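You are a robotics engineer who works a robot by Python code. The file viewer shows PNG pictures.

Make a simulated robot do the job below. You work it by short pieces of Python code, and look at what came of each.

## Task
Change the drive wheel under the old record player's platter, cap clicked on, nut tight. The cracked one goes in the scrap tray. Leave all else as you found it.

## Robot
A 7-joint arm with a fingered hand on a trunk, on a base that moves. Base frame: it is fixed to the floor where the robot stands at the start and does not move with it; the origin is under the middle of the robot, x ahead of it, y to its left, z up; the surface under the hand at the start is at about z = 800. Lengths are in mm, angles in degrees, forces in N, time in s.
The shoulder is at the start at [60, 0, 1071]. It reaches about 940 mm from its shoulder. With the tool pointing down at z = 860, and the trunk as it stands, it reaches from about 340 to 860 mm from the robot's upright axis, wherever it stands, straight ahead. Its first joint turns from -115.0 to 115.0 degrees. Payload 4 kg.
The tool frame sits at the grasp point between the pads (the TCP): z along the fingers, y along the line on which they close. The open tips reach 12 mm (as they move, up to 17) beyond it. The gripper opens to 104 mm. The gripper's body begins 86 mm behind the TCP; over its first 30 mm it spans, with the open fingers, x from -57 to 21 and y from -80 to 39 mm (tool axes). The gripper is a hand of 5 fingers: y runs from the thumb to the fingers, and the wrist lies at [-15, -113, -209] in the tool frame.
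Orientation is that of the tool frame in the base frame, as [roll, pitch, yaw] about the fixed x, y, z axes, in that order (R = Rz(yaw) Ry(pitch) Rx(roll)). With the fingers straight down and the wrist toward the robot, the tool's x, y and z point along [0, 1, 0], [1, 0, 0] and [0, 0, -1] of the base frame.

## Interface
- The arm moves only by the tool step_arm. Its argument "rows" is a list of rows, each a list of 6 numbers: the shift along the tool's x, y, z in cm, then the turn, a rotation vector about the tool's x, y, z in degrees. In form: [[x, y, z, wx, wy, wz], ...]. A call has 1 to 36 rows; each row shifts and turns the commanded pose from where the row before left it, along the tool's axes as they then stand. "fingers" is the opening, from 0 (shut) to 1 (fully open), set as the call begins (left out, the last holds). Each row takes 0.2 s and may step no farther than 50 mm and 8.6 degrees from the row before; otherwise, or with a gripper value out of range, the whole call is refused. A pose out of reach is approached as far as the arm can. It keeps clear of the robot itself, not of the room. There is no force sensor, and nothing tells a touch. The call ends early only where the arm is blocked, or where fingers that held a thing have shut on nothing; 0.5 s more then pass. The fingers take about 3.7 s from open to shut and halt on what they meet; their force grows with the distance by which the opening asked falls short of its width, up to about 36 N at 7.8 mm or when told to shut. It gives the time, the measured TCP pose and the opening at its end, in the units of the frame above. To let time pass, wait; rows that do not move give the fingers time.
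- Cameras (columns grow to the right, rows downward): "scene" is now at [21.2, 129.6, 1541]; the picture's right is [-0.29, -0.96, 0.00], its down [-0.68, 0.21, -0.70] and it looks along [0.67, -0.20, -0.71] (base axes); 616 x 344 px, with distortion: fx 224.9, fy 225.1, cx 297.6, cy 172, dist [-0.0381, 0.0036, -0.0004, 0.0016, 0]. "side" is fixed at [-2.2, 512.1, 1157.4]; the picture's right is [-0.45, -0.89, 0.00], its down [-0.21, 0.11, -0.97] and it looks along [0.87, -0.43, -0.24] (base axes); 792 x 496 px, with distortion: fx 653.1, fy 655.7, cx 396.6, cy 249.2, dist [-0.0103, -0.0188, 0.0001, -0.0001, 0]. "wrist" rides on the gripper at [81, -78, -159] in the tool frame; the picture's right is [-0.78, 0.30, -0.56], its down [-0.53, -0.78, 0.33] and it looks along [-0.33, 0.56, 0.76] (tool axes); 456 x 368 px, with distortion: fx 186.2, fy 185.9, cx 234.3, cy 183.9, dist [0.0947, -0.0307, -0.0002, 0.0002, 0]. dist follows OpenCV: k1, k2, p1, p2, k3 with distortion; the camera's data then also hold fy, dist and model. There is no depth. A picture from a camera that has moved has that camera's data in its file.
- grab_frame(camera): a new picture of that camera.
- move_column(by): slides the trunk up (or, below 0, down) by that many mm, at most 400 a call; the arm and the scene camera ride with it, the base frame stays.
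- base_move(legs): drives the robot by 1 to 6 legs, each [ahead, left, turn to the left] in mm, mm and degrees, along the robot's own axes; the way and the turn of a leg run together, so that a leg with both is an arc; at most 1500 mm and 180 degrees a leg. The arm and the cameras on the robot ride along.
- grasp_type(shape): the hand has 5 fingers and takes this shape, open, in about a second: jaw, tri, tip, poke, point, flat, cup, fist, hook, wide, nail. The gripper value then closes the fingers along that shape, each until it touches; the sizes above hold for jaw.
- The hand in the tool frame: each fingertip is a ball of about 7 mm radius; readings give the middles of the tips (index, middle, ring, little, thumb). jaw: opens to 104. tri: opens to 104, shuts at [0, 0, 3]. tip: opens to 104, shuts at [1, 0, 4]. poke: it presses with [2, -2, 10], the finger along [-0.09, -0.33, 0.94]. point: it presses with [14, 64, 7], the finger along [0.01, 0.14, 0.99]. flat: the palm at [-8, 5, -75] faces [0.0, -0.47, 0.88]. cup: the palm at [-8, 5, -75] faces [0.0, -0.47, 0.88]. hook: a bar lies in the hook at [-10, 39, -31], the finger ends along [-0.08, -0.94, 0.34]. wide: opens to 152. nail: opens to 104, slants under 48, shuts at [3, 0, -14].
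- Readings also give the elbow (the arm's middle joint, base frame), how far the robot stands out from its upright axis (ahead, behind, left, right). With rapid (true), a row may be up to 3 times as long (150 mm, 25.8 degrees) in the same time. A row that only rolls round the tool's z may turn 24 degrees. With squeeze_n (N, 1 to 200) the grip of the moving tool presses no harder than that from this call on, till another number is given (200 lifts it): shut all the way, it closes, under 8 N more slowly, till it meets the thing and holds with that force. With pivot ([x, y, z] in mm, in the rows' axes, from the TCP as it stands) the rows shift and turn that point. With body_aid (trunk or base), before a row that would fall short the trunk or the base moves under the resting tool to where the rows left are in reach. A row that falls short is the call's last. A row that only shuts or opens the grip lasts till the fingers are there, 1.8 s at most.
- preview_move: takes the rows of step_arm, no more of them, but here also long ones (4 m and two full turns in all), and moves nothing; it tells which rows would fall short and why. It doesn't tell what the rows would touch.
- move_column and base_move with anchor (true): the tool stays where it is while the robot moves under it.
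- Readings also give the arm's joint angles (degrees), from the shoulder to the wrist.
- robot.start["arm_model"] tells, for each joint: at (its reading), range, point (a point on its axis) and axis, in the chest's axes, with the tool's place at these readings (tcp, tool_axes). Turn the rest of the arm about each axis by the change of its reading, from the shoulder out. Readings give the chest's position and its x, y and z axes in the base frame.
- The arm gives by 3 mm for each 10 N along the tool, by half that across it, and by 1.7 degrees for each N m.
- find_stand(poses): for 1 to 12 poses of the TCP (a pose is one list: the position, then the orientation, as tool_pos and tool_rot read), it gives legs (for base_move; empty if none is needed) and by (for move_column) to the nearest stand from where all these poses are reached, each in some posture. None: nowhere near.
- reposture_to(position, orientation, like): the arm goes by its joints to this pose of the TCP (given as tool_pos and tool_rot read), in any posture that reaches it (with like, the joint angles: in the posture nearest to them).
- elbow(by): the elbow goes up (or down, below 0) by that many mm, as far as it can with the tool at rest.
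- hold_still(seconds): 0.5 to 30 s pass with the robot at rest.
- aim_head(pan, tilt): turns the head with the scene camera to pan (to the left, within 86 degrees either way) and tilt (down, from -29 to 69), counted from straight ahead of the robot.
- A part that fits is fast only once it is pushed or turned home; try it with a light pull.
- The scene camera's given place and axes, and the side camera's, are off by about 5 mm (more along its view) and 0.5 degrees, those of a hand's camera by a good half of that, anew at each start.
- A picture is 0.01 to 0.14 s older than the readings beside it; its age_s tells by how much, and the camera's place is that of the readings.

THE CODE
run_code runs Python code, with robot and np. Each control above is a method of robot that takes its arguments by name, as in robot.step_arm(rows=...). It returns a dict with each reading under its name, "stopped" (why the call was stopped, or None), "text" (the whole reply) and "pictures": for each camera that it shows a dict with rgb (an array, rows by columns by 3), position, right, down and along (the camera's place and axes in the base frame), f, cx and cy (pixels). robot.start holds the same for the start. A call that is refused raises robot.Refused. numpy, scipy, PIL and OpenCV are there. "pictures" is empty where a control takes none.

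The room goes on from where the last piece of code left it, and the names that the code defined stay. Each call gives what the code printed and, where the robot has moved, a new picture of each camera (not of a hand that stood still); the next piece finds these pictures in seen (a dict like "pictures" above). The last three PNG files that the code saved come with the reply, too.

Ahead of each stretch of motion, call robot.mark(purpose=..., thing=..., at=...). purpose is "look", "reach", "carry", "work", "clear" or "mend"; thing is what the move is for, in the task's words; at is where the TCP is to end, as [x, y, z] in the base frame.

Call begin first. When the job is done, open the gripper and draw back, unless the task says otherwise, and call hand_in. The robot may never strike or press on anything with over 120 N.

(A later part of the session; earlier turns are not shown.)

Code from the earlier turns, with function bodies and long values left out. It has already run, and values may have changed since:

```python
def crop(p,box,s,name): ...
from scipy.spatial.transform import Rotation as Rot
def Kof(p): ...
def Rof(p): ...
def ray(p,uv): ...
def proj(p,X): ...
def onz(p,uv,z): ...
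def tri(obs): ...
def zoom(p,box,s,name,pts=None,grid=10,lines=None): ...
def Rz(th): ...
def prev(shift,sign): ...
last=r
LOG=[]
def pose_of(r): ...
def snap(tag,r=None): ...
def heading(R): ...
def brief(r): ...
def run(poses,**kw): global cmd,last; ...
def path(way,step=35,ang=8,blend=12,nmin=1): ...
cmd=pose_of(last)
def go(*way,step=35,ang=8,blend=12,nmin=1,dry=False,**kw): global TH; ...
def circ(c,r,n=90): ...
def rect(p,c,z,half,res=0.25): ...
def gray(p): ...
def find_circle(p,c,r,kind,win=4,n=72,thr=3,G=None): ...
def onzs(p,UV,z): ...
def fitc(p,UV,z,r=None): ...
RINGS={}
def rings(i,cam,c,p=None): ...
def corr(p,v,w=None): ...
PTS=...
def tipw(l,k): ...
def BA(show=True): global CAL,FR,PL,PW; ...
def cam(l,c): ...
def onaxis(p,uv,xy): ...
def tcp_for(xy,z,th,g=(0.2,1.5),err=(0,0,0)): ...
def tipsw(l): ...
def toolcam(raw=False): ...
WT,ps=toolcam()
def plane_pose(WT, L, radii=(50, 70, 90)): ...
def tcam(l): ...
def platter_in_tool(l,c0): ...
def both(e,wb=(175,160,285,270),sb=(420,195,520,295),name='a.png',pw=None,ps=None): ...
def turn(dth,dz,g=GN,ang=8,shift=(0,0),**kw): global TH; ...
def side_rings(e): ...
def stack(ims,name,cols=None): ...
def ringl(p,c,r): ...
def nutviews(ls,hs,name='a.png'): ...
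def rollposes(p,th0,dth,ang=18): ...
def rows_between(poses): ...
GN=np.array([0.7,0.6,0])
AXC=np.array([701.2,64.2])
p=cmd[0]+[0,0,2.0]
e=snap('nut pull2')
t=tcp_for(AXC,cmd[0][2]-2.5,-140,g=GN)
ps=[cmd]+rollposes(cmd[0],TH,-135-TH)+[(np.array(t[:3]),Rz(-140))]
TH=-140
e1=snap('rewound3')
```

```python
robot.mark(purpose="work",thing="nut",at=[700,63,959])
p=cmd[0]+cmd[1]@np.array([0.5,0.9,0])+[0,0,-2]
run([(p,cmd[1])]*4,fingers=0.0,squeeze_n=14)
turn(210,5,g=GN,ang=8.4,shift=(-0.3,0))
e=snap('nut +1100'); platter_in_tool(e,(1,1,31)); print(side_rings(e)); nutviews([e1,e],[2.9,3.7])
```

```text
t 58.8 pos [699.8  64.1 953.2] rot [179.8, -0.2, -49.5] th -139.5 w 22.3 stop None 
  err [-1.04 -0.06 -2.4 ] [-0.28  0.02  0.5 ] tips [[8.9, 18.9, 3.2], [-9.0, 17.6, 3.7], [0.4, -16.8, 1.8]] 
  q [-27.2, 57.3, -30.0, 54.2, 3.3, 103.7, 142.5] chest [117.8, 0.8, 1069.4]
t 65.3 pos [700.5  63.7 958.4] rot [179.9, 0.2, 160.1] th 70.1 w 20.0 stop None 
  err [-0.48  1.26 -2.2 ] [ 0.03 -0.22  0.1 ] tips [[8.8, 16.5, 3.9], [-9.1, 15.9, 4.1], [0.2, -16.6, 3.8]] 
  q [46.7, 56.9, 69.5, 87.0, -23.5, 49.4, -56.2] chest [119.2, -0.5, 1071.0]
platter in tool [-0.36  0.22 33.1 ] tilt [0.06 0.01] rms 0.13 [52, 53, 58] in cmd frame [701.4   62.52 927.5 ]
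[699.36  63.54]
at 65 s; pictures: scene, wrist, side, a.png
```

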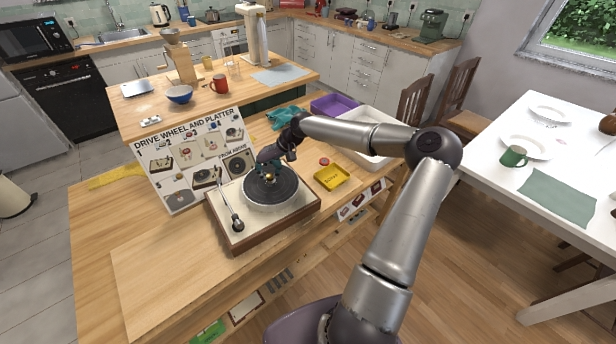

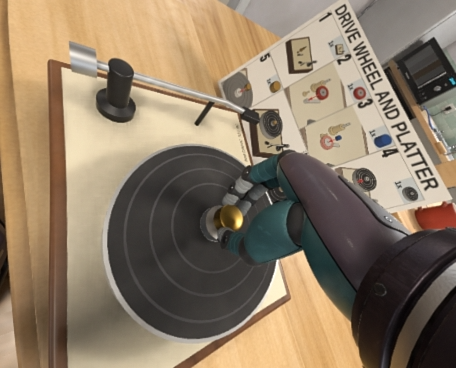

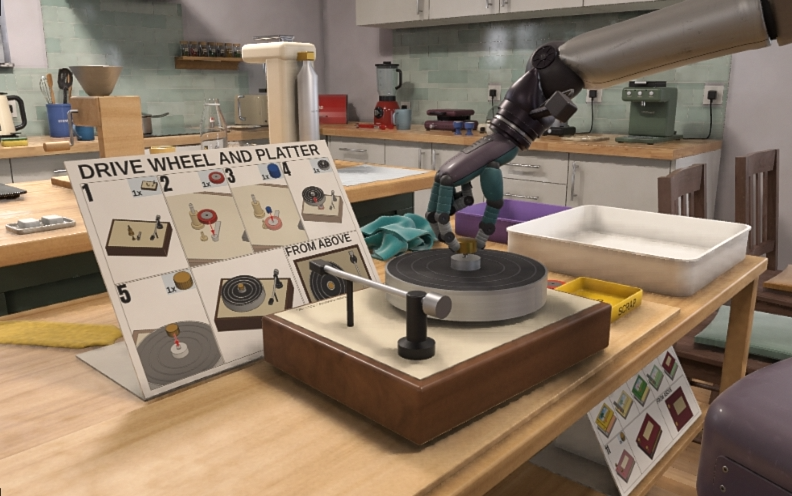

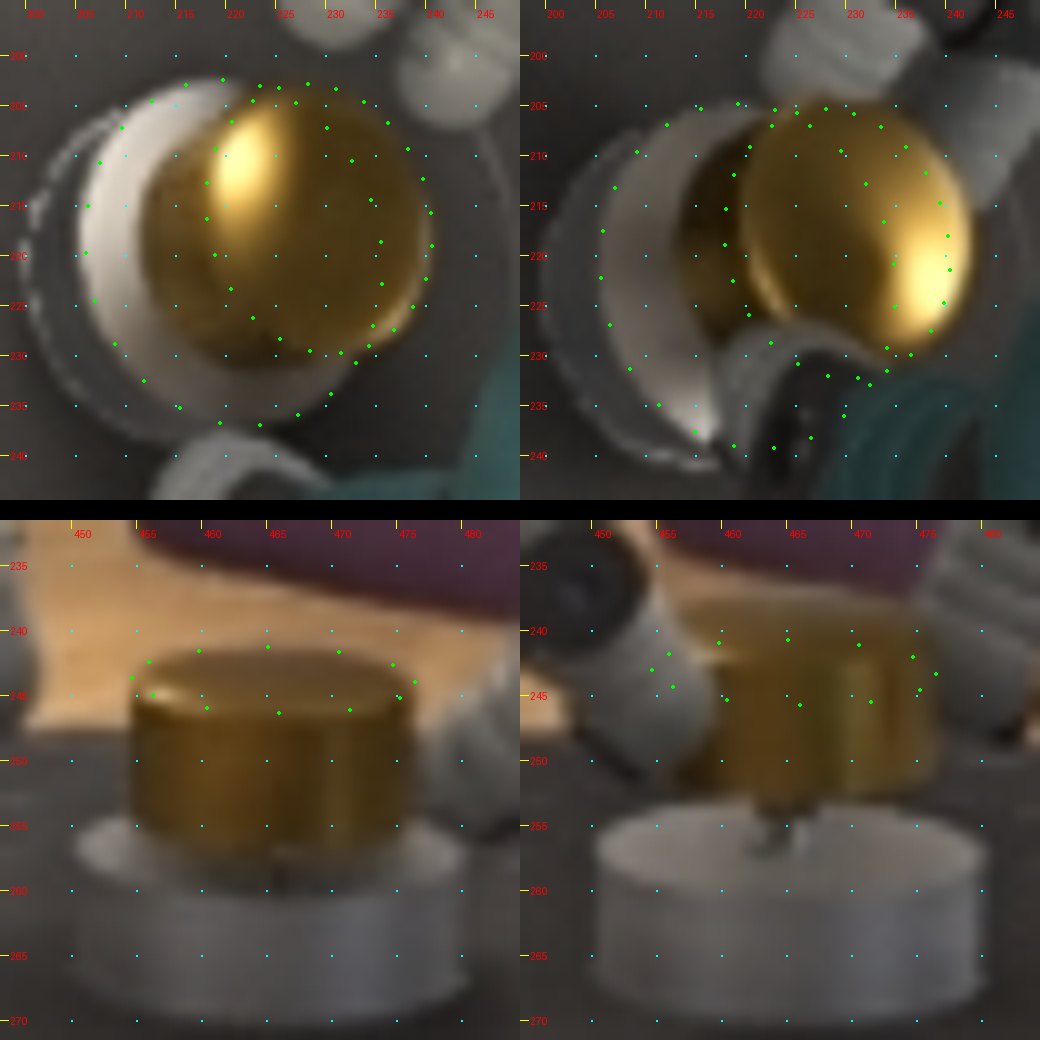

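```python
for i,l in enumerate(LOG):
    if 'rings' in l: RINGS[(i,'wrist')]=[u[::2] for u in l['rings']]
    print(i,l['tag'],end='; ')
i30=[i for i,l in enumerate(LOG) if l['tag']=='nut +755'][0]
stack([zoom(LOG[i30]['wrist'],(225,268,365,368),5,'a.png'),zoom(LOG[3]['wrist'],(0,10,170,130),4.1,'a.png'),zoom(LOG[i30]['scene'],(280,135,370,200),7.7,'a.png'),zoom(LOG[0]['side'],(535,255,690,360),4.5,'a.png')],'a.png',2)
zoom(LOG[-1]['wrist'],(280,50,420,170),8,'b.png',grid=0)
```

```text
0 start; 1 stand; 2 over nut; 3 at nut; 4 nut gripped; 5 nut +135; 6 nut +295; 7 nut pull; 8 rewound; 9 nut +585; 10 rewound2; 11 nut +755; 12 nut +890; 13 nut pull2; 14 rewound3; 15 nut +1100;
at 65 s; pictures: a.png, b.png
```

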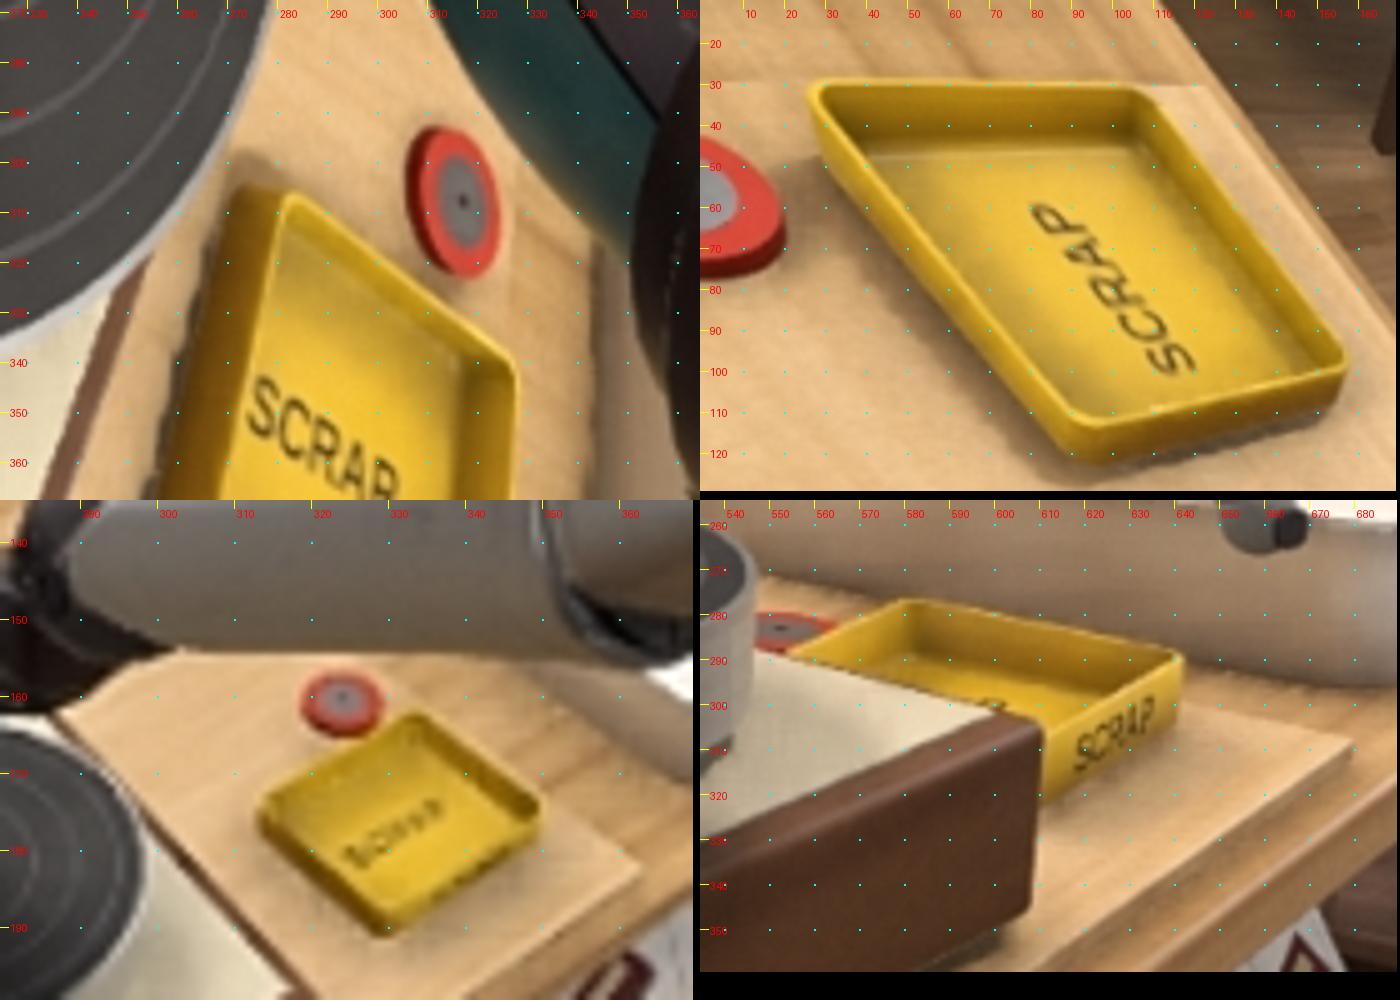

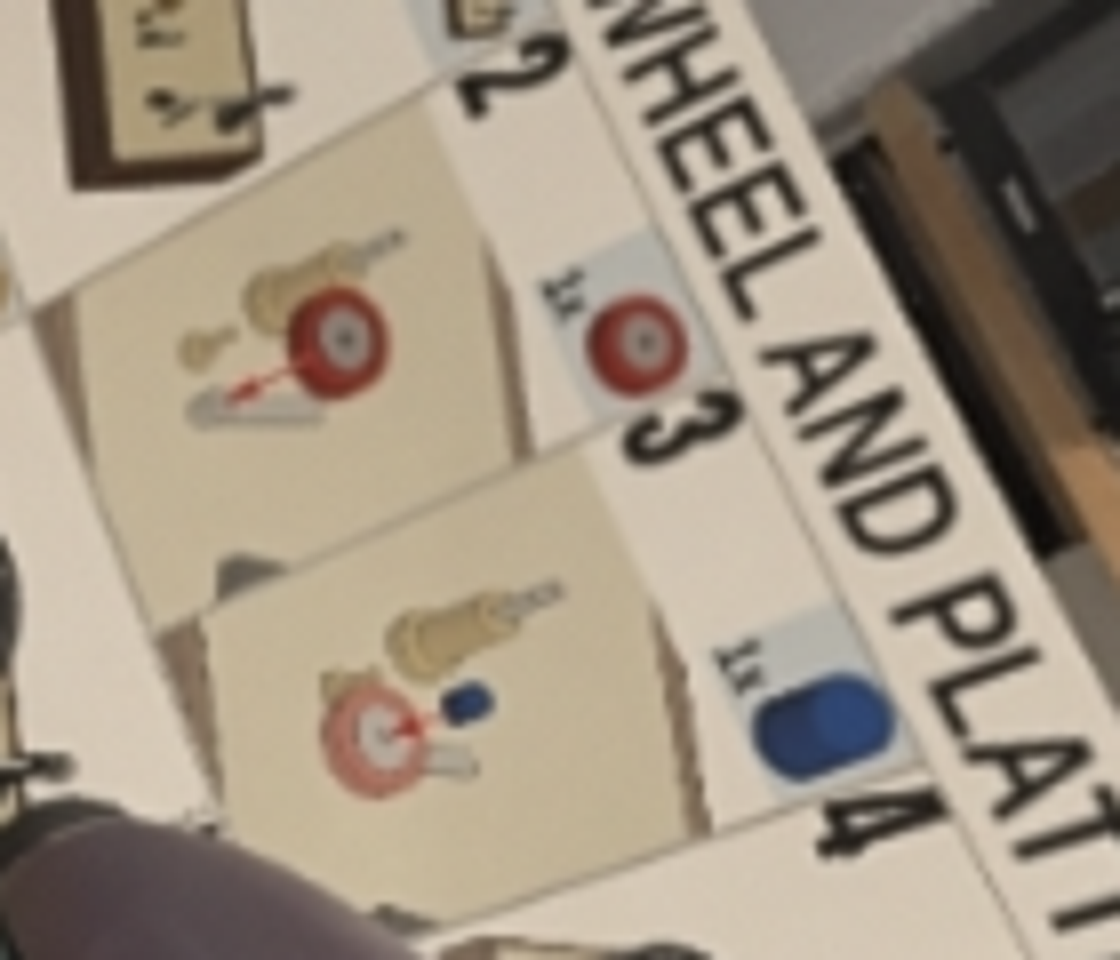

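```python
PTS['wheel']=[(0,'side',(552.5,283)),(11,'wrist',(317.1,307.7)),(11,'scene',(324,160))]
PTS['trFR']=[(0,'side',(581,277)),(11,'wrist',(327,340.5)),(11,'scene',(333,162.3)),(3,'wrist',(27,30))]
PTS['trFL']=[(11,'wrist',(282.3,306.7)),(11,'scene',(313,175)),(3,'wrist',(93,112))]
PTS['trNR']=[(0,'side',(641.5,289)),(11,'scene',(349.6,174)),(3,'wrist',(107,31.5))]
PTS['bNR']=PTS['bNR']+[(3,'wrist',(122.5,30.5))]
PTS['S']=[(11,'wrist',(276.8,348.5)),(3,'wrist',(113.8,96.3)),(11,'scene',(325.6,181))]
for k in [(4,'wrist'),(7,'wrist'),(13,'wrist')]: RINGS.pop(k,None)
BA(False); print(CAL,PL); print(PW)
WT0=WT
WT1,ps=toolcam(); print(ps.mean(0),ps.std(0)); print(WT0['position'],WT1['position'])
print(proj(WT1,np.array(LOG[3]['r']['fingertips'])[[0,1,4]]))
for l in LOG[3:]:
    c,t,s=plane_pose(WT1,l['rings']); p,R=pose_of(l['r']); n=R@np.array([*np.radians(t),1]); print(l['tag'],c,p+R@c,np.degrees(n[:2]), t-np.degrees((R.T@[0,0,-1])[:2]))
```

```text
{'wrist': array([-0.24, -1.3 , -1.33, -0.19,  0.34,  0.06]), 'side': array([ 1.14,  3.78, 10.36, -0.12, -0.11,  0.08]), 'scene': array([ 1.26,  0.2 ,  2.42,  0.07, -0.07, -0.23])} [699.04  63.56 925.88   1.  ]
{'dNL': array([515.03, 229.39, 879.95]), 'dFL': array([758.02, 303.7 , 880.2 ]), 'dNR': array([612.11, -90.88, 879.77]), 'cbl': array([754.19, 460.69, 801.02]), 'ctl': array([ 892.25,  516.28, 1065.81]), 'ctr': array([1041.79,  125.1 , 1065.66]), 'cdot': array([893.51, 177.69, 862.34]), 'cfa': array([899.3 , 232.68, 906.71]), 'cfb': array([945.35, 110.17, 907.98]), 'bNR': array([ 688.16, -335.32,  809.21]), 'wheel': array([ 857.61, -217.98,  821.2 ]), 'trFR': array([ 819.28, -246.46,  838.66]), 'trFL': array([ 774.66, -134.82,  836.5 ]), 'trNR': array([ 724.53, -286.29,  837.52]), 'S': array([ 738.7 , -182.71,  813.48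])}
[  80.73  -78.28 -158.91] [0.88 0.91 0.67]
[  81.53  -78.84 -160.65] [  82.07  -78.08 -160.23]
[[230.42 191.66]
 [242.7  199.41]
 [219.1  247.7 ]]
at nut [-1.49  1.48 25.93] [700.1   63.35 924.67] [0.19 0.04] [ 0.1  -0.16]
nut gripped [ 0.06  1.51 26.21] [699.47  65.33 924.89] [ 0.19 -0.01] [ 0.14 -0.13]
nut +135 [ 1.35  1.05 24.33] [699.08  63.32 925.16] [-0.13  0.02] [ 0.02 -0.13]
nut +295 [ 2.84  1.29 25.41] [698.12  63.38 926.08] [0.11 0.06] [-0.09 -0.08]
nut pull [ 2.4   0.95 25.69] [698.2   63.29 926.2 ] [0.15 0.15] [-0.19 -0.09]
rewound [ 0.96  0.89 25.93] [700.14  63.   925.59] [ 0.03 -0.09] [0.08 0.04]
nut +585 [ 0.54  0.77 28.05] [698.85  63.92 924.96] [ 0.02 -0.04] [ 0.03 -0.04]
rewound2 [ 0.59  1.36 26.03] [698.6   62.81 924.78] [0.07 0.  ] [ 0.04 -0.06]
nut +755 [ 1.15  0.2  26.94] [698.99  63.79 926.06] [-0.15 -0.13] [-0.04 -0.19]
nut +890 [ 1.42  0.21 27.9 ] [700.35  63.9  925.6 ] [0.05 0.  ] [-0.02 -0.05]
nut pull2 [ 1.38  0.28 27.97] [700.33  63.94 925.53] [0.11 0.02] [-0.05 -0.11]
rewound3 [ 1.4   2.12 30.72] [697.42  62.86 924.79] [0.06 0.03] [ 0.02 -0.07]
nut +1100 [-0.13  0.69 33.51] [700.98  64.32 924.89] [0.17 0.07] [-0.13  0.12]
at 65 s; pictures: none, as the robot has not moved
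```

```python
WT=WT1
NUTP=np.array([848.,-112]); 
robot.mark(purpose="carry",thing="nut",at=[848,-112,823])
x,y,z=cmd[0]
go((x,y,990,70),(*NUTP,960,20),(*NUTP,832,20),step=30,blend=9)
e=snap('nut over board'); 
zoom(e['wrist'],(150,140,330,340),5,'a.png')
```

```text
t 68.6 pos [ 848.3 -110.2  829.4] rot [-180.0, 0.0, 110.4] th 20.4 w 20.0 stop None 
  err [ 0.3  1.8 -2.6] [-0.   0.   0.4] tips [[8.8, 16.5, 3.9], [-9.1, 15.9, 4.1], [0.2, -16.6, 3.8]] 
  q [37.6, 68.5, 43.2, 64.6, -27.7, 27.7, -27.2] chest [119.6, -0.8, 1071.4]
at 69 s; pictures: scene, wrist, side, a.png
```

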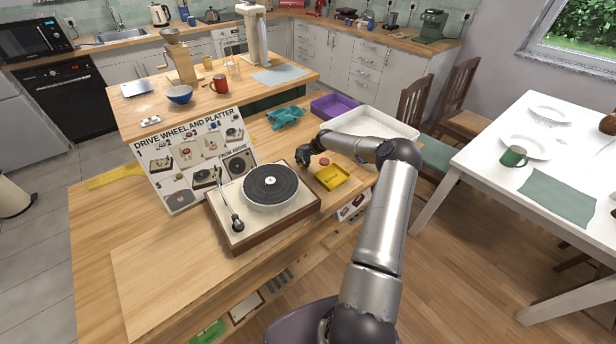

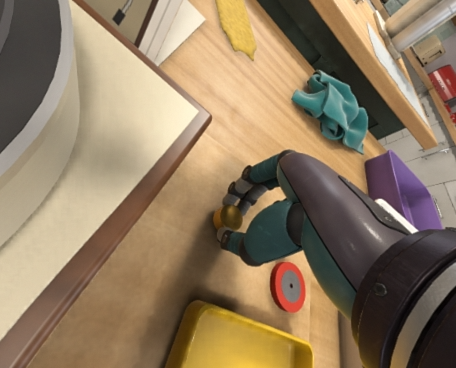

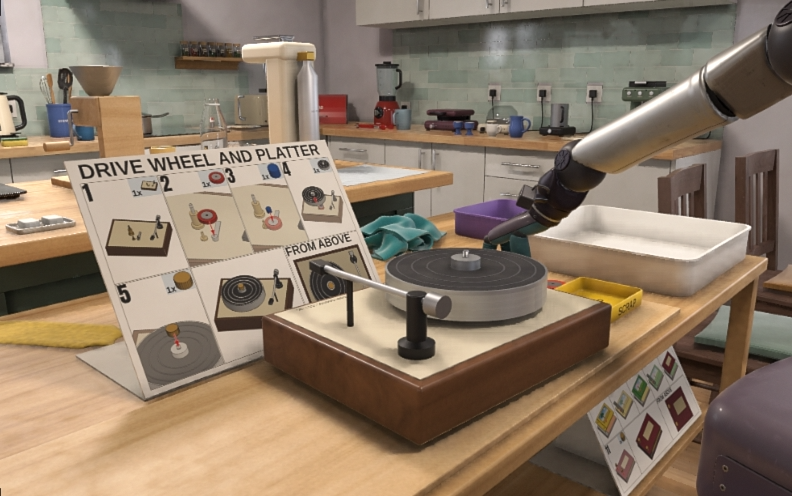

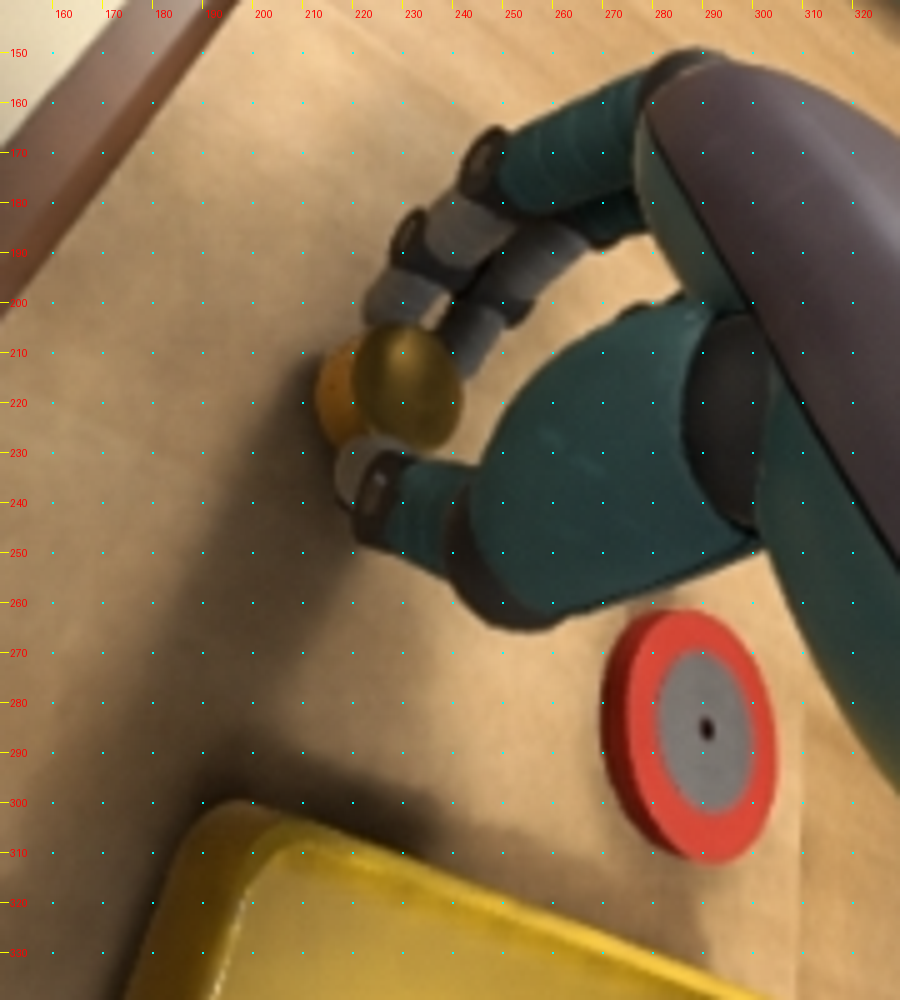

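```python
go((*NUTP,824.5,20),step=4)
snap('nut down'); NUTCMD=cmd
robot.mark(purpose="clear",thing="nut",at=[848,-112,823])
run([cmd]*2,fingers=0.56)
e=snap('nut released')
robot.mark(purpose="reach",thing="platter",at=[700,63,960])
t=tcp_for((700.5,63),962,40,g=(0.3,0.8))
go((*NUTP,962,20),(t[0],t[1],985,40),t,step=32,blend=9)
e2=snap('over hub'); platter_in_tool(e2,(0,1,35))
zoom(e['wrist'],(175,160,285,270),6,'b.png')
both(e2)
```

```text
t 69.6 pos [ 847.5 -109.6  823. ] rot [-180.0, 0.1, 110.4] th 20.4 w 20.5 stop None 
  err [-0.5  2.4 -1.5] [-0.09 -0.03  0.4 ] tips [[8.8, 16.5, 3.9], [-9.1, 15.9, 4.1], [-0.4, -16.5, 2.4]] 
  q [37.5, 69.1, 42.9, 64.6, -27.8, 27.1, -27.3] chest [119.6, -0.8, 1071.4]
t 71.2 pos [ 847.4 -110.   822.1] rot [-180.0, 0.0, 110.4] th 20.4 w 56.9 stop None 
  err [-0.6  2.  -2.4] [-0.   0.   0.4] tips [[9.2, 36.0, 3.5], [-9.6, 35.8, 4.0], [0.4, -36.6, 3.6]] 
  q [37.5, 69.2, 42.9, 64.5, -27.8, 27.1, -27.4] chest [119.5, -0.8, 1071.4]
t 74.5 pos [696.7  65.1 958. ] rot [-179.7, 0.0, 130.3] th 40.3 w 56.9 stop None 
  err [-3.38  2.84 -4.  ] [-0.19  0.23  0.3 ] tips [[9.2, 36.0, 3.5], [-9.6, 35.8, 4.0], [0.4, -36.6, 3.6]] 
  q [43.7, 41.4, 57.5, 99.0, -21.5, 27.2, -26.8] chest [118.7, 1.3, 1071.2]
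platter in tool [-2.46  0.58 33.97] tilt [0.06 0.24] rms 0.13 [41, 52, 55] in cmd frame [702.1   60.75 928.03]
at 75 s; pictures: scene, wrist, side, b.png, a.png
```

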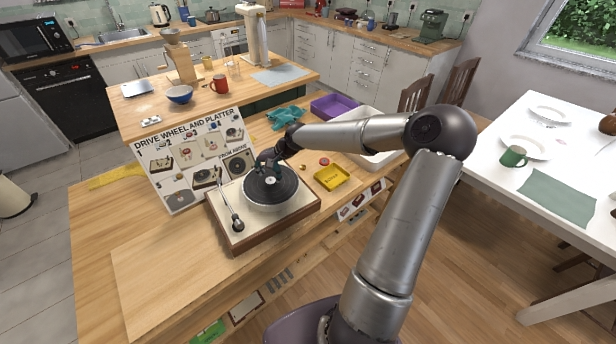

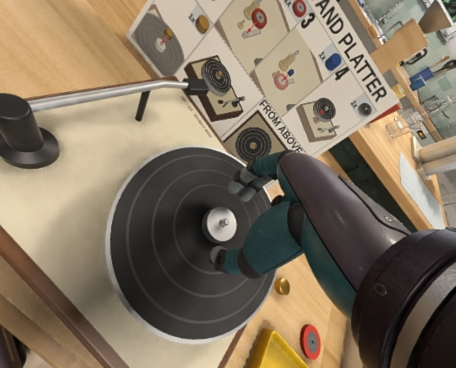

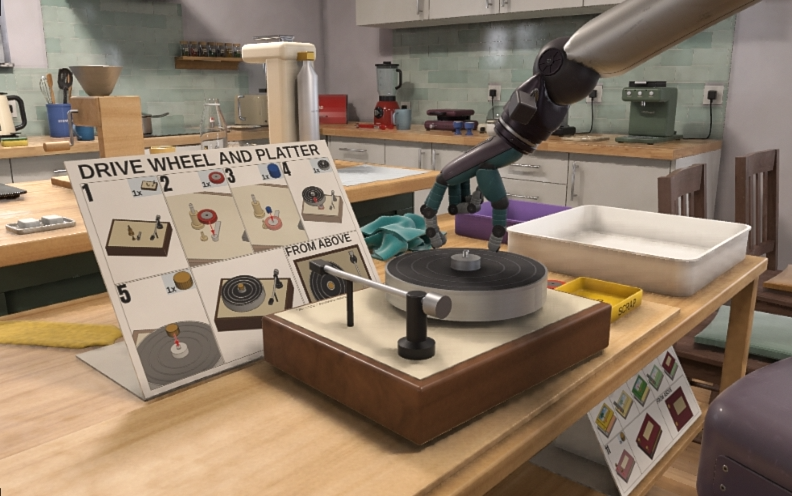

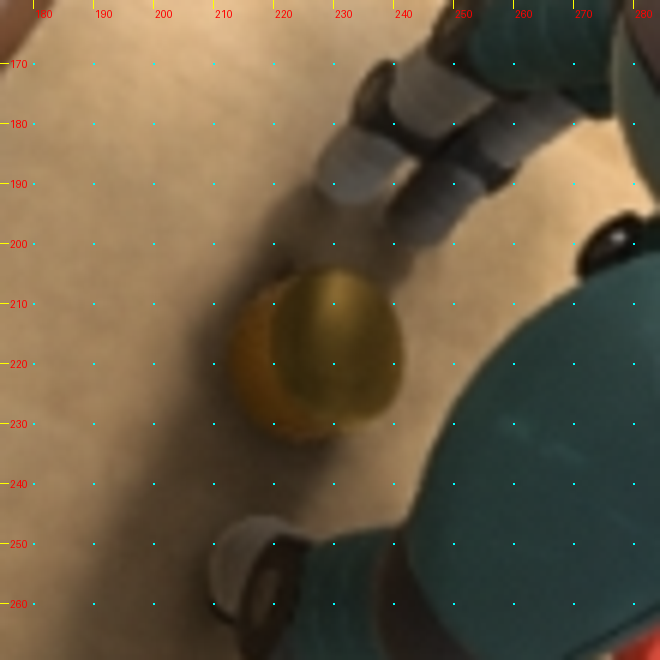

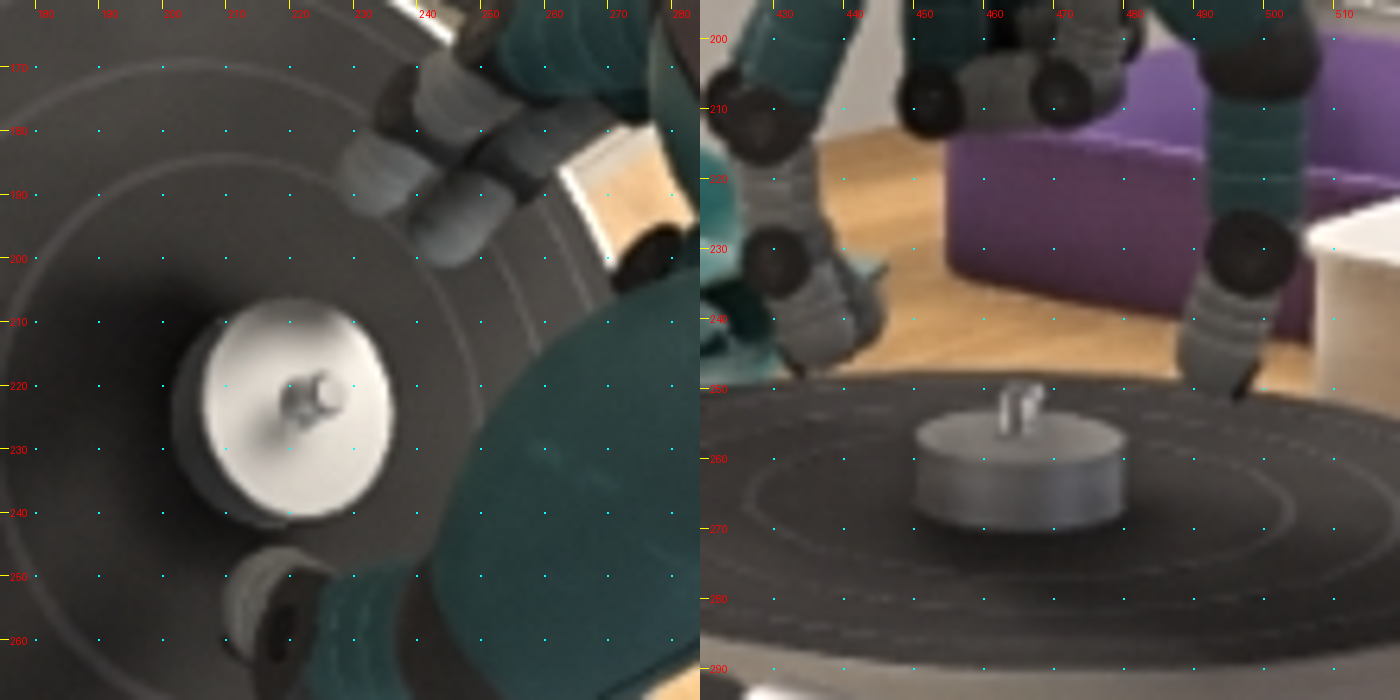

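```python
robot.mark(purpose="reach",thing="platter",at=[699,63,938])
p=cmd[0]+cmd[1]@np.array([-3.0,-0.3,21.7])
go((p[0],p[1],952,40),(*p,40),step=9,blend=2)
e=snap('at hub'); c=platter_in_tool(e,(0,1,12.5))
assert np.linalg.norm(c[:2]-[0.6,0.9])<1.5 and abs(c[2]-12.2)<1.5
p=cmd[0]+cmd[1]@(c-[0.6,0.9,12])
run([(p,cmd[1])]*5,fingers=0,squeeze_n=28)
e=snap('hub gripped'); c=platter_in_tool(e,(0,1,12.5)); both(e)
```

```text
t 75.7 pos [701.1  61.9 937.4] rot [-179.7, -0.1, 130.5] th 40.5 w 56.9 stop None 
  err [-0.68  2.14 -2.9 ] [-0.12  0.29  0.5 ] tips [[9.2, 36.0, 3.5], [-9.6, 35.8, 4.0], [0.4, -36.6, 3.6]] 
  q [42.4, 43.7, 55.2, 99.2, -22.7, 24.7, -27.2] chest [118.7, 1.3, 1071.2]
platter in tool [ 1.87  0.41 11.96] tilt [-0.12  0.27] rms 0.12 [39, 51, 56] in cmd frame [700.89  61.46 928.34]
t 77.3 pos [699.4  62.3 937.9] rot [-179.8, 0.0, 130.3] th 40.3 w 32.9 stop None 
  err [-1.19  1.88 -2.44] [-0.13  0.15  0.3 ] tips [[8.9, 24.5, 4.1], [-9.7, 22.8, 4.6], [-0.1, -23.1, 2.4]] 
  q [42.6, 43.6, 55.3, 99.4, -22.7, 24.6, -27.2] chest [118.7, 1.4, 1071.2]
platter in tool [ 1.35  1.48 12.1 ] tilt [-0.01  0.22] rms 0.12 [41, 52, 55] in cmd frame [700.85  62.41 928.24]
at 77 s; pictures: scene, wrist, side, a.png
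```

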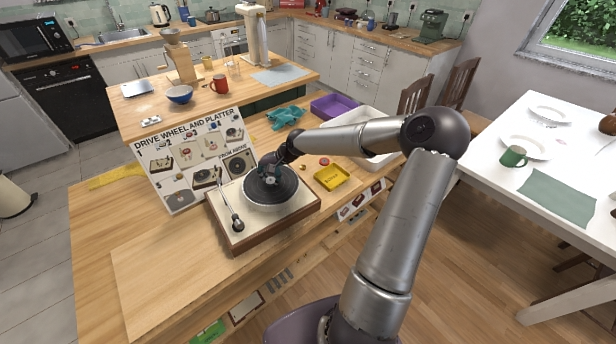

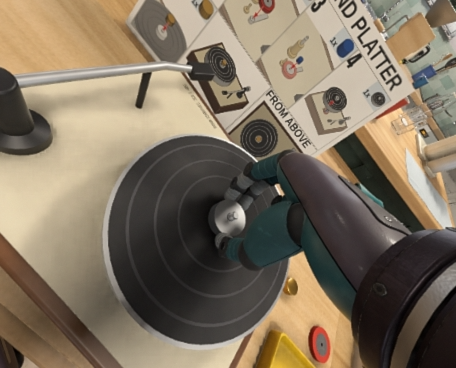

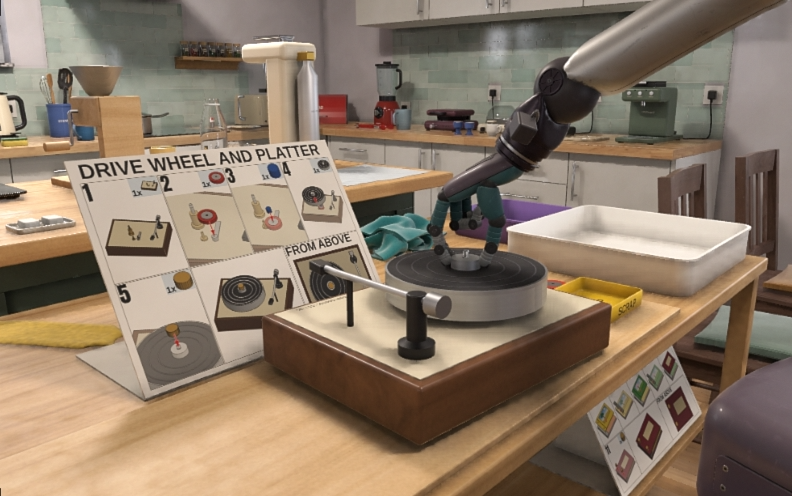

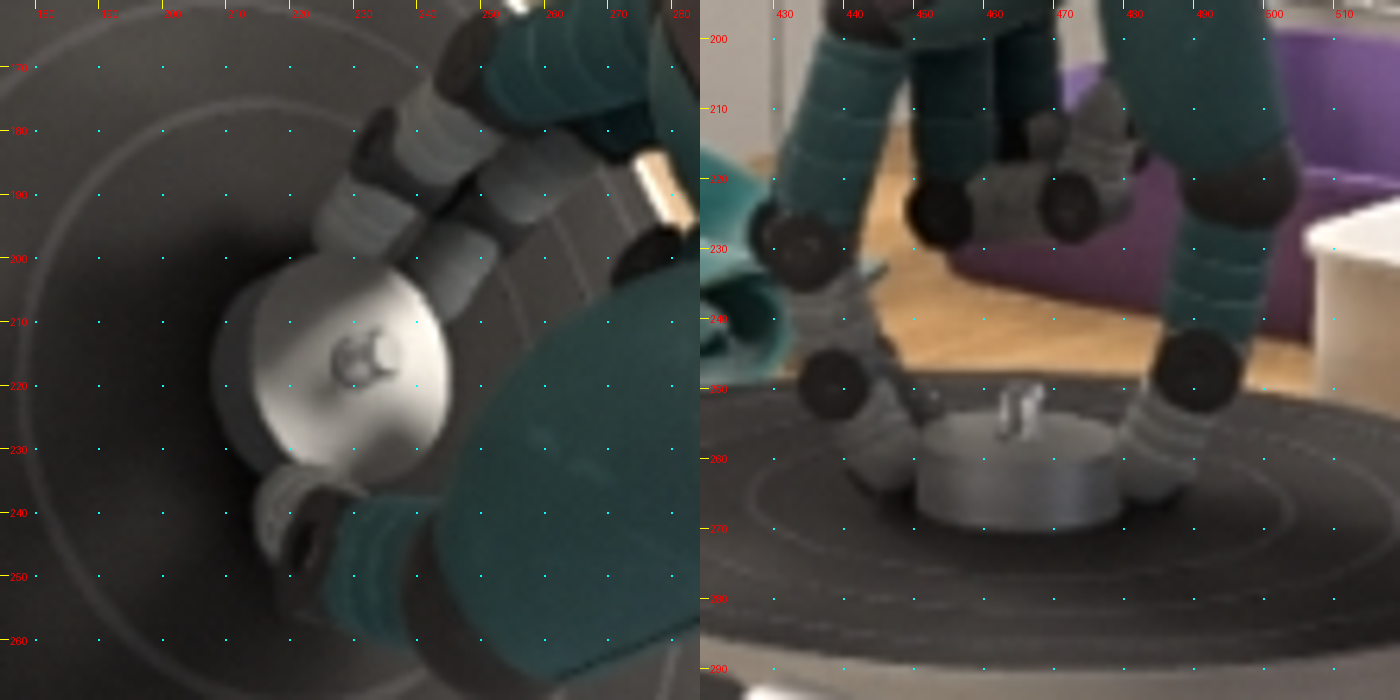

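```python
HUBCMD=cmd; x,y,z=cmd[0]
robot.mark(purpose="carry",thing="platter",at=[699,63,960])
run([(np.array([x,y,z+d]),cmd[1]) for d in (1,3,6,10,14,18,22)])
e=snap('platter +22'); c=platter_in_tool(e,(1,1,12.5)); both(e,sb=(380,180,560,340))
```

```text
t 79.3 pos [699.1  62.1 959.2] rot [-179.6, 0.1, 130.4] th 40.4 w 24.4 stop None 
  err [-1.49  1.68 -3.14] [-0.33  0.24  0.4 ] tips [[9.2, 23.3, 3.9], [-9.9, 19.6, 4.5], [-0.8, -19.5, 3.0]] 
  q [44.1, 41.4, 57.6, 98.8, -21.1, 27.5, -27.4] chest [119.8, -0.2, 1071.3]
platter in tool [ 1.59  1.64 13.52] tilt [-3.13 -1.41] rms 0.16 [39, 41, 22] in cmd frame [700.83  62.69 948.82]
at 79 s; pictures: scene, wrist, side, a.png
```

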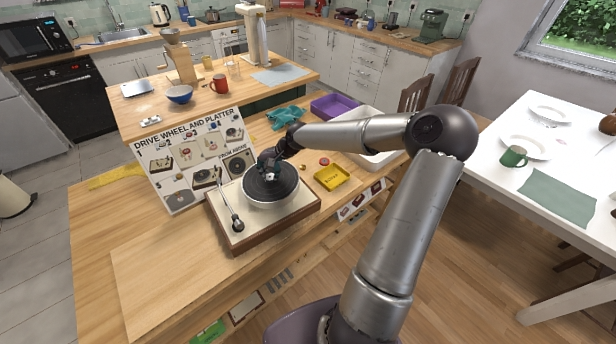

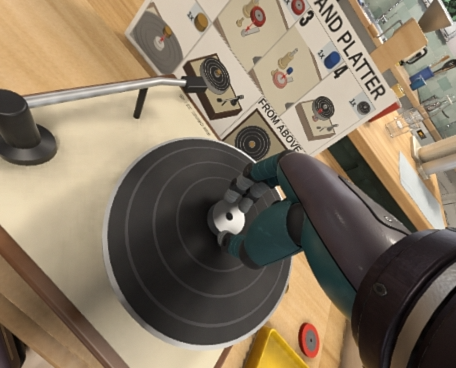

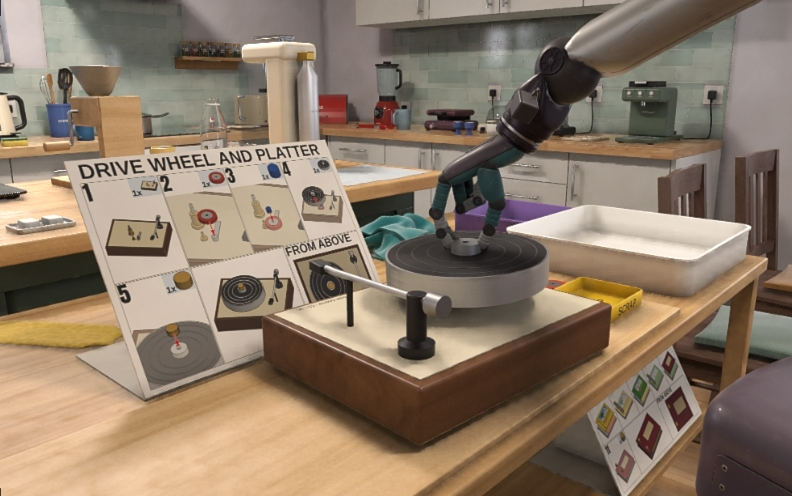

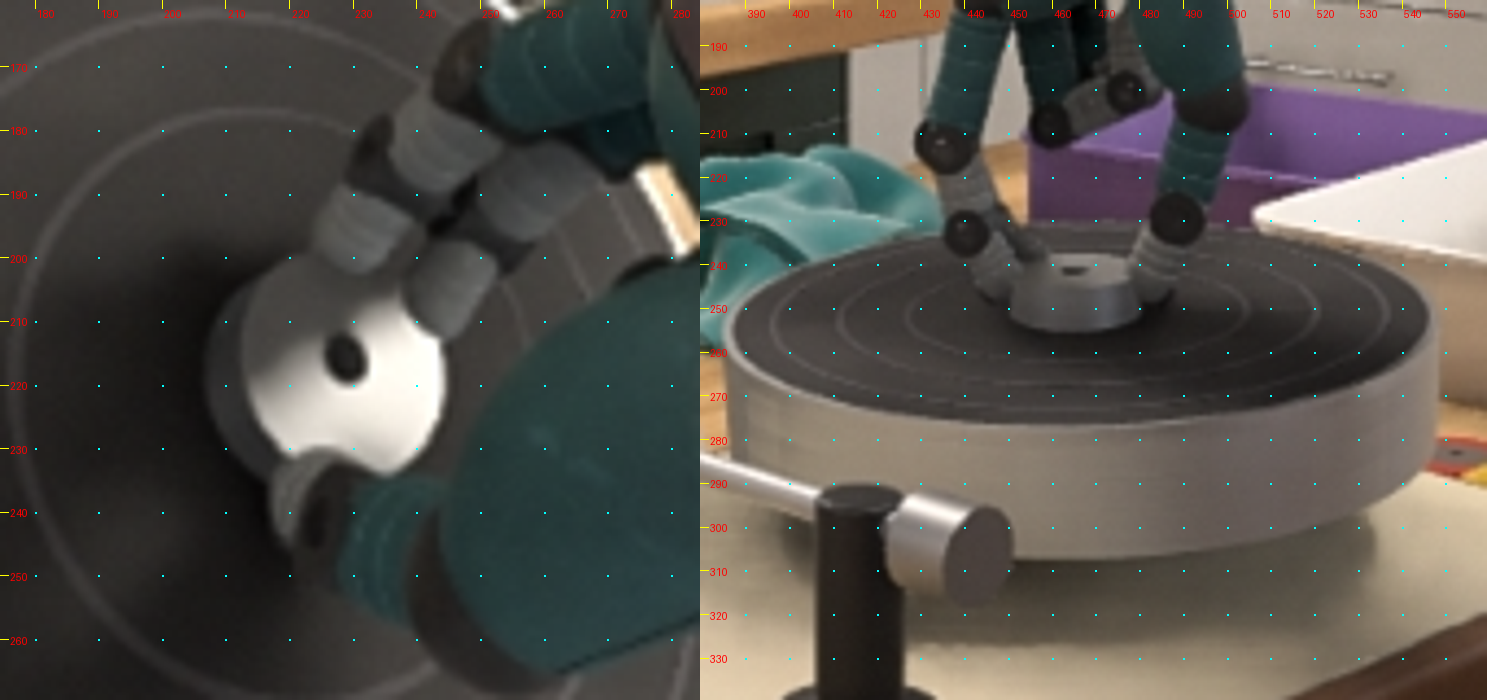

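```python
def platter_in_tool(l,c0,t0=(0,0),quiet=False):
    p=tcam(l); c=np.array(c0,float); t=np.array(t0,float)
    for it in range(3):
        n=np.array([*np.radians(t),1]); n/=np.linalg.norm(n); Q=Rot.from_rotvec(np.cross([0,0,1],n)).as_matrix()
        q=dict(p); q['position']=Q.T@(p['position']-c); q['right'],q['down'],q['along']=Rof(p)@Q; L=[]
        for r0 in (50,70,90):
            UV=find_circle(q,(0,0,0),r0,'ridge',6 if it==0 else 4); v,res=fitc(q,UV,0); L.append(UV[abs(res)<(1.5 if it==0 else .7)])
        c,t,s=plane_pose(p,L)
    l['rings']=L; l['pl']=(c,t)
    if not quiet: print('platter in tool',c,'tilt',t,'rms %.2f'%s,[len(u) for u in L],'in cmd frame',cmd[0]+cmd[1]@c)
    return c
platter_in_tool(LOG[-1],(1.5,1.5,13.5),(-3,-1.4))
last=robot.hold_still(seconds=1.0); brief(last)
e=snap('platter +22 b'); c=platter_in_tool(e,(1.5,1.5,13.5),(-3,-1.4))
```

```text
platter in tool [ 1.56  1.66 13.64] tilt [-3.09 -1.43] rms 0.14 [45, 51, 56] in cmd frame [700.86  62.68 948.69]
t 80.3 pos [699.3  61.9 959.4] rot [-179.6, 0.1, 130.4] th 40.4 w 24.4 stop None 
  err [-1.29  1.48 -2.94] [-0.33  0.24  0.4 ] tips [[9.2, 23.3, 3.9], [-9.9, 19.6, 4.5], [0.5, -19.9, 2.1]] 
  q [44.1, 41.3, 57.6, 98.8, -21.1, 27.4, -27.4] chest [119.9, -0.3, 1071.3]
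platter in tool [ 1.88  1.75 13.5 ] tilt [-3.36 -1.83] rms 0.13 [46, 53, 56] in cmd frame [700.73  62.99 948.84]
at 80 s; pictures: scene, wrist, side
```

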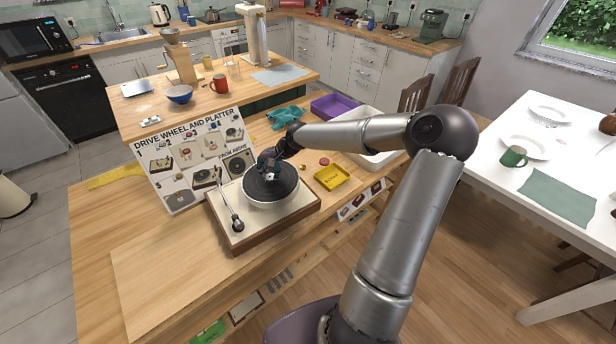

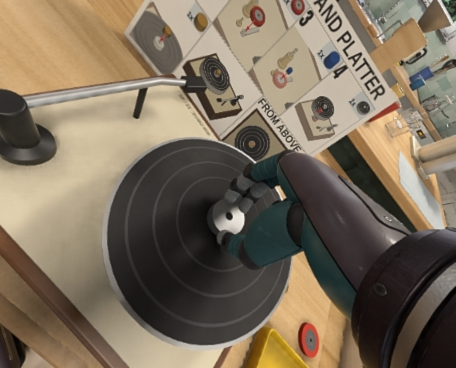

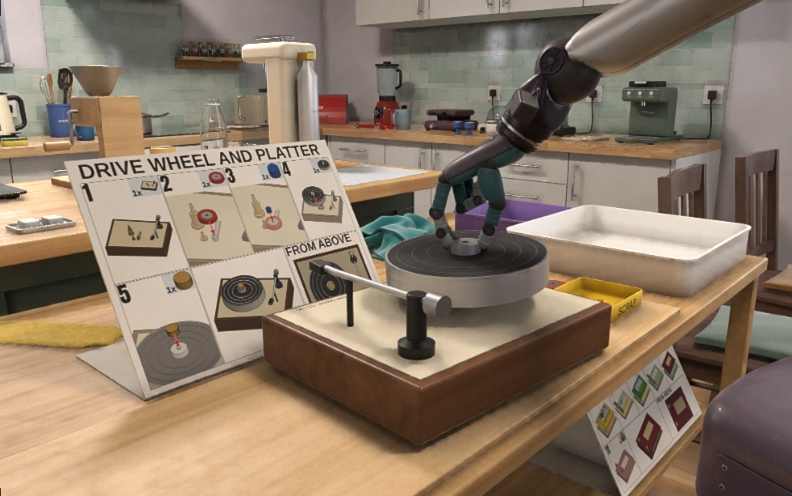

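```python
x,y,z=HUBCMD[0]
robot.mark(purpose="carry",thing="platter",at=[699,63,1025])
run([(np.array([x,y,z+d]),cmd[1]) for d in (25,30,36,44,54,66,78,86,90)])
e=snap('platter +90'); c=platter_in_tool(e,(1.5,1.5,13.5),(-3.4,-1.8)); zoom(e['side'],(370,160,570,340),6,'a.png')
```

```text
t 82.5 pos [ 699.8   61.9 1026.9] rot [-179.6, 0.1, 130.4] th 40.4 w 24.1 stop None 
  err [-0.79  1.48 -3.44] [-0.33  0.24  0.4 ] tips [[9.2, 23.3, 3.9], [-8.1, 18.8, 3.3], [0.5, -19.9, 2.1]] 
  q [48.0, 37.0, 64.6, 94.5, -18.6, 36.9, -26.7] chest [119.4, 0.0, 1070.8]
platter in tool [ 3.63  1.32 13.84] tilt [-2.44 -2.88] rms 0.14 [44, 53, 56] in cmd frame [ 699.27   64.05 1016.5 ]
at 83 s; pictures: scene, wrist, side, a.png
```

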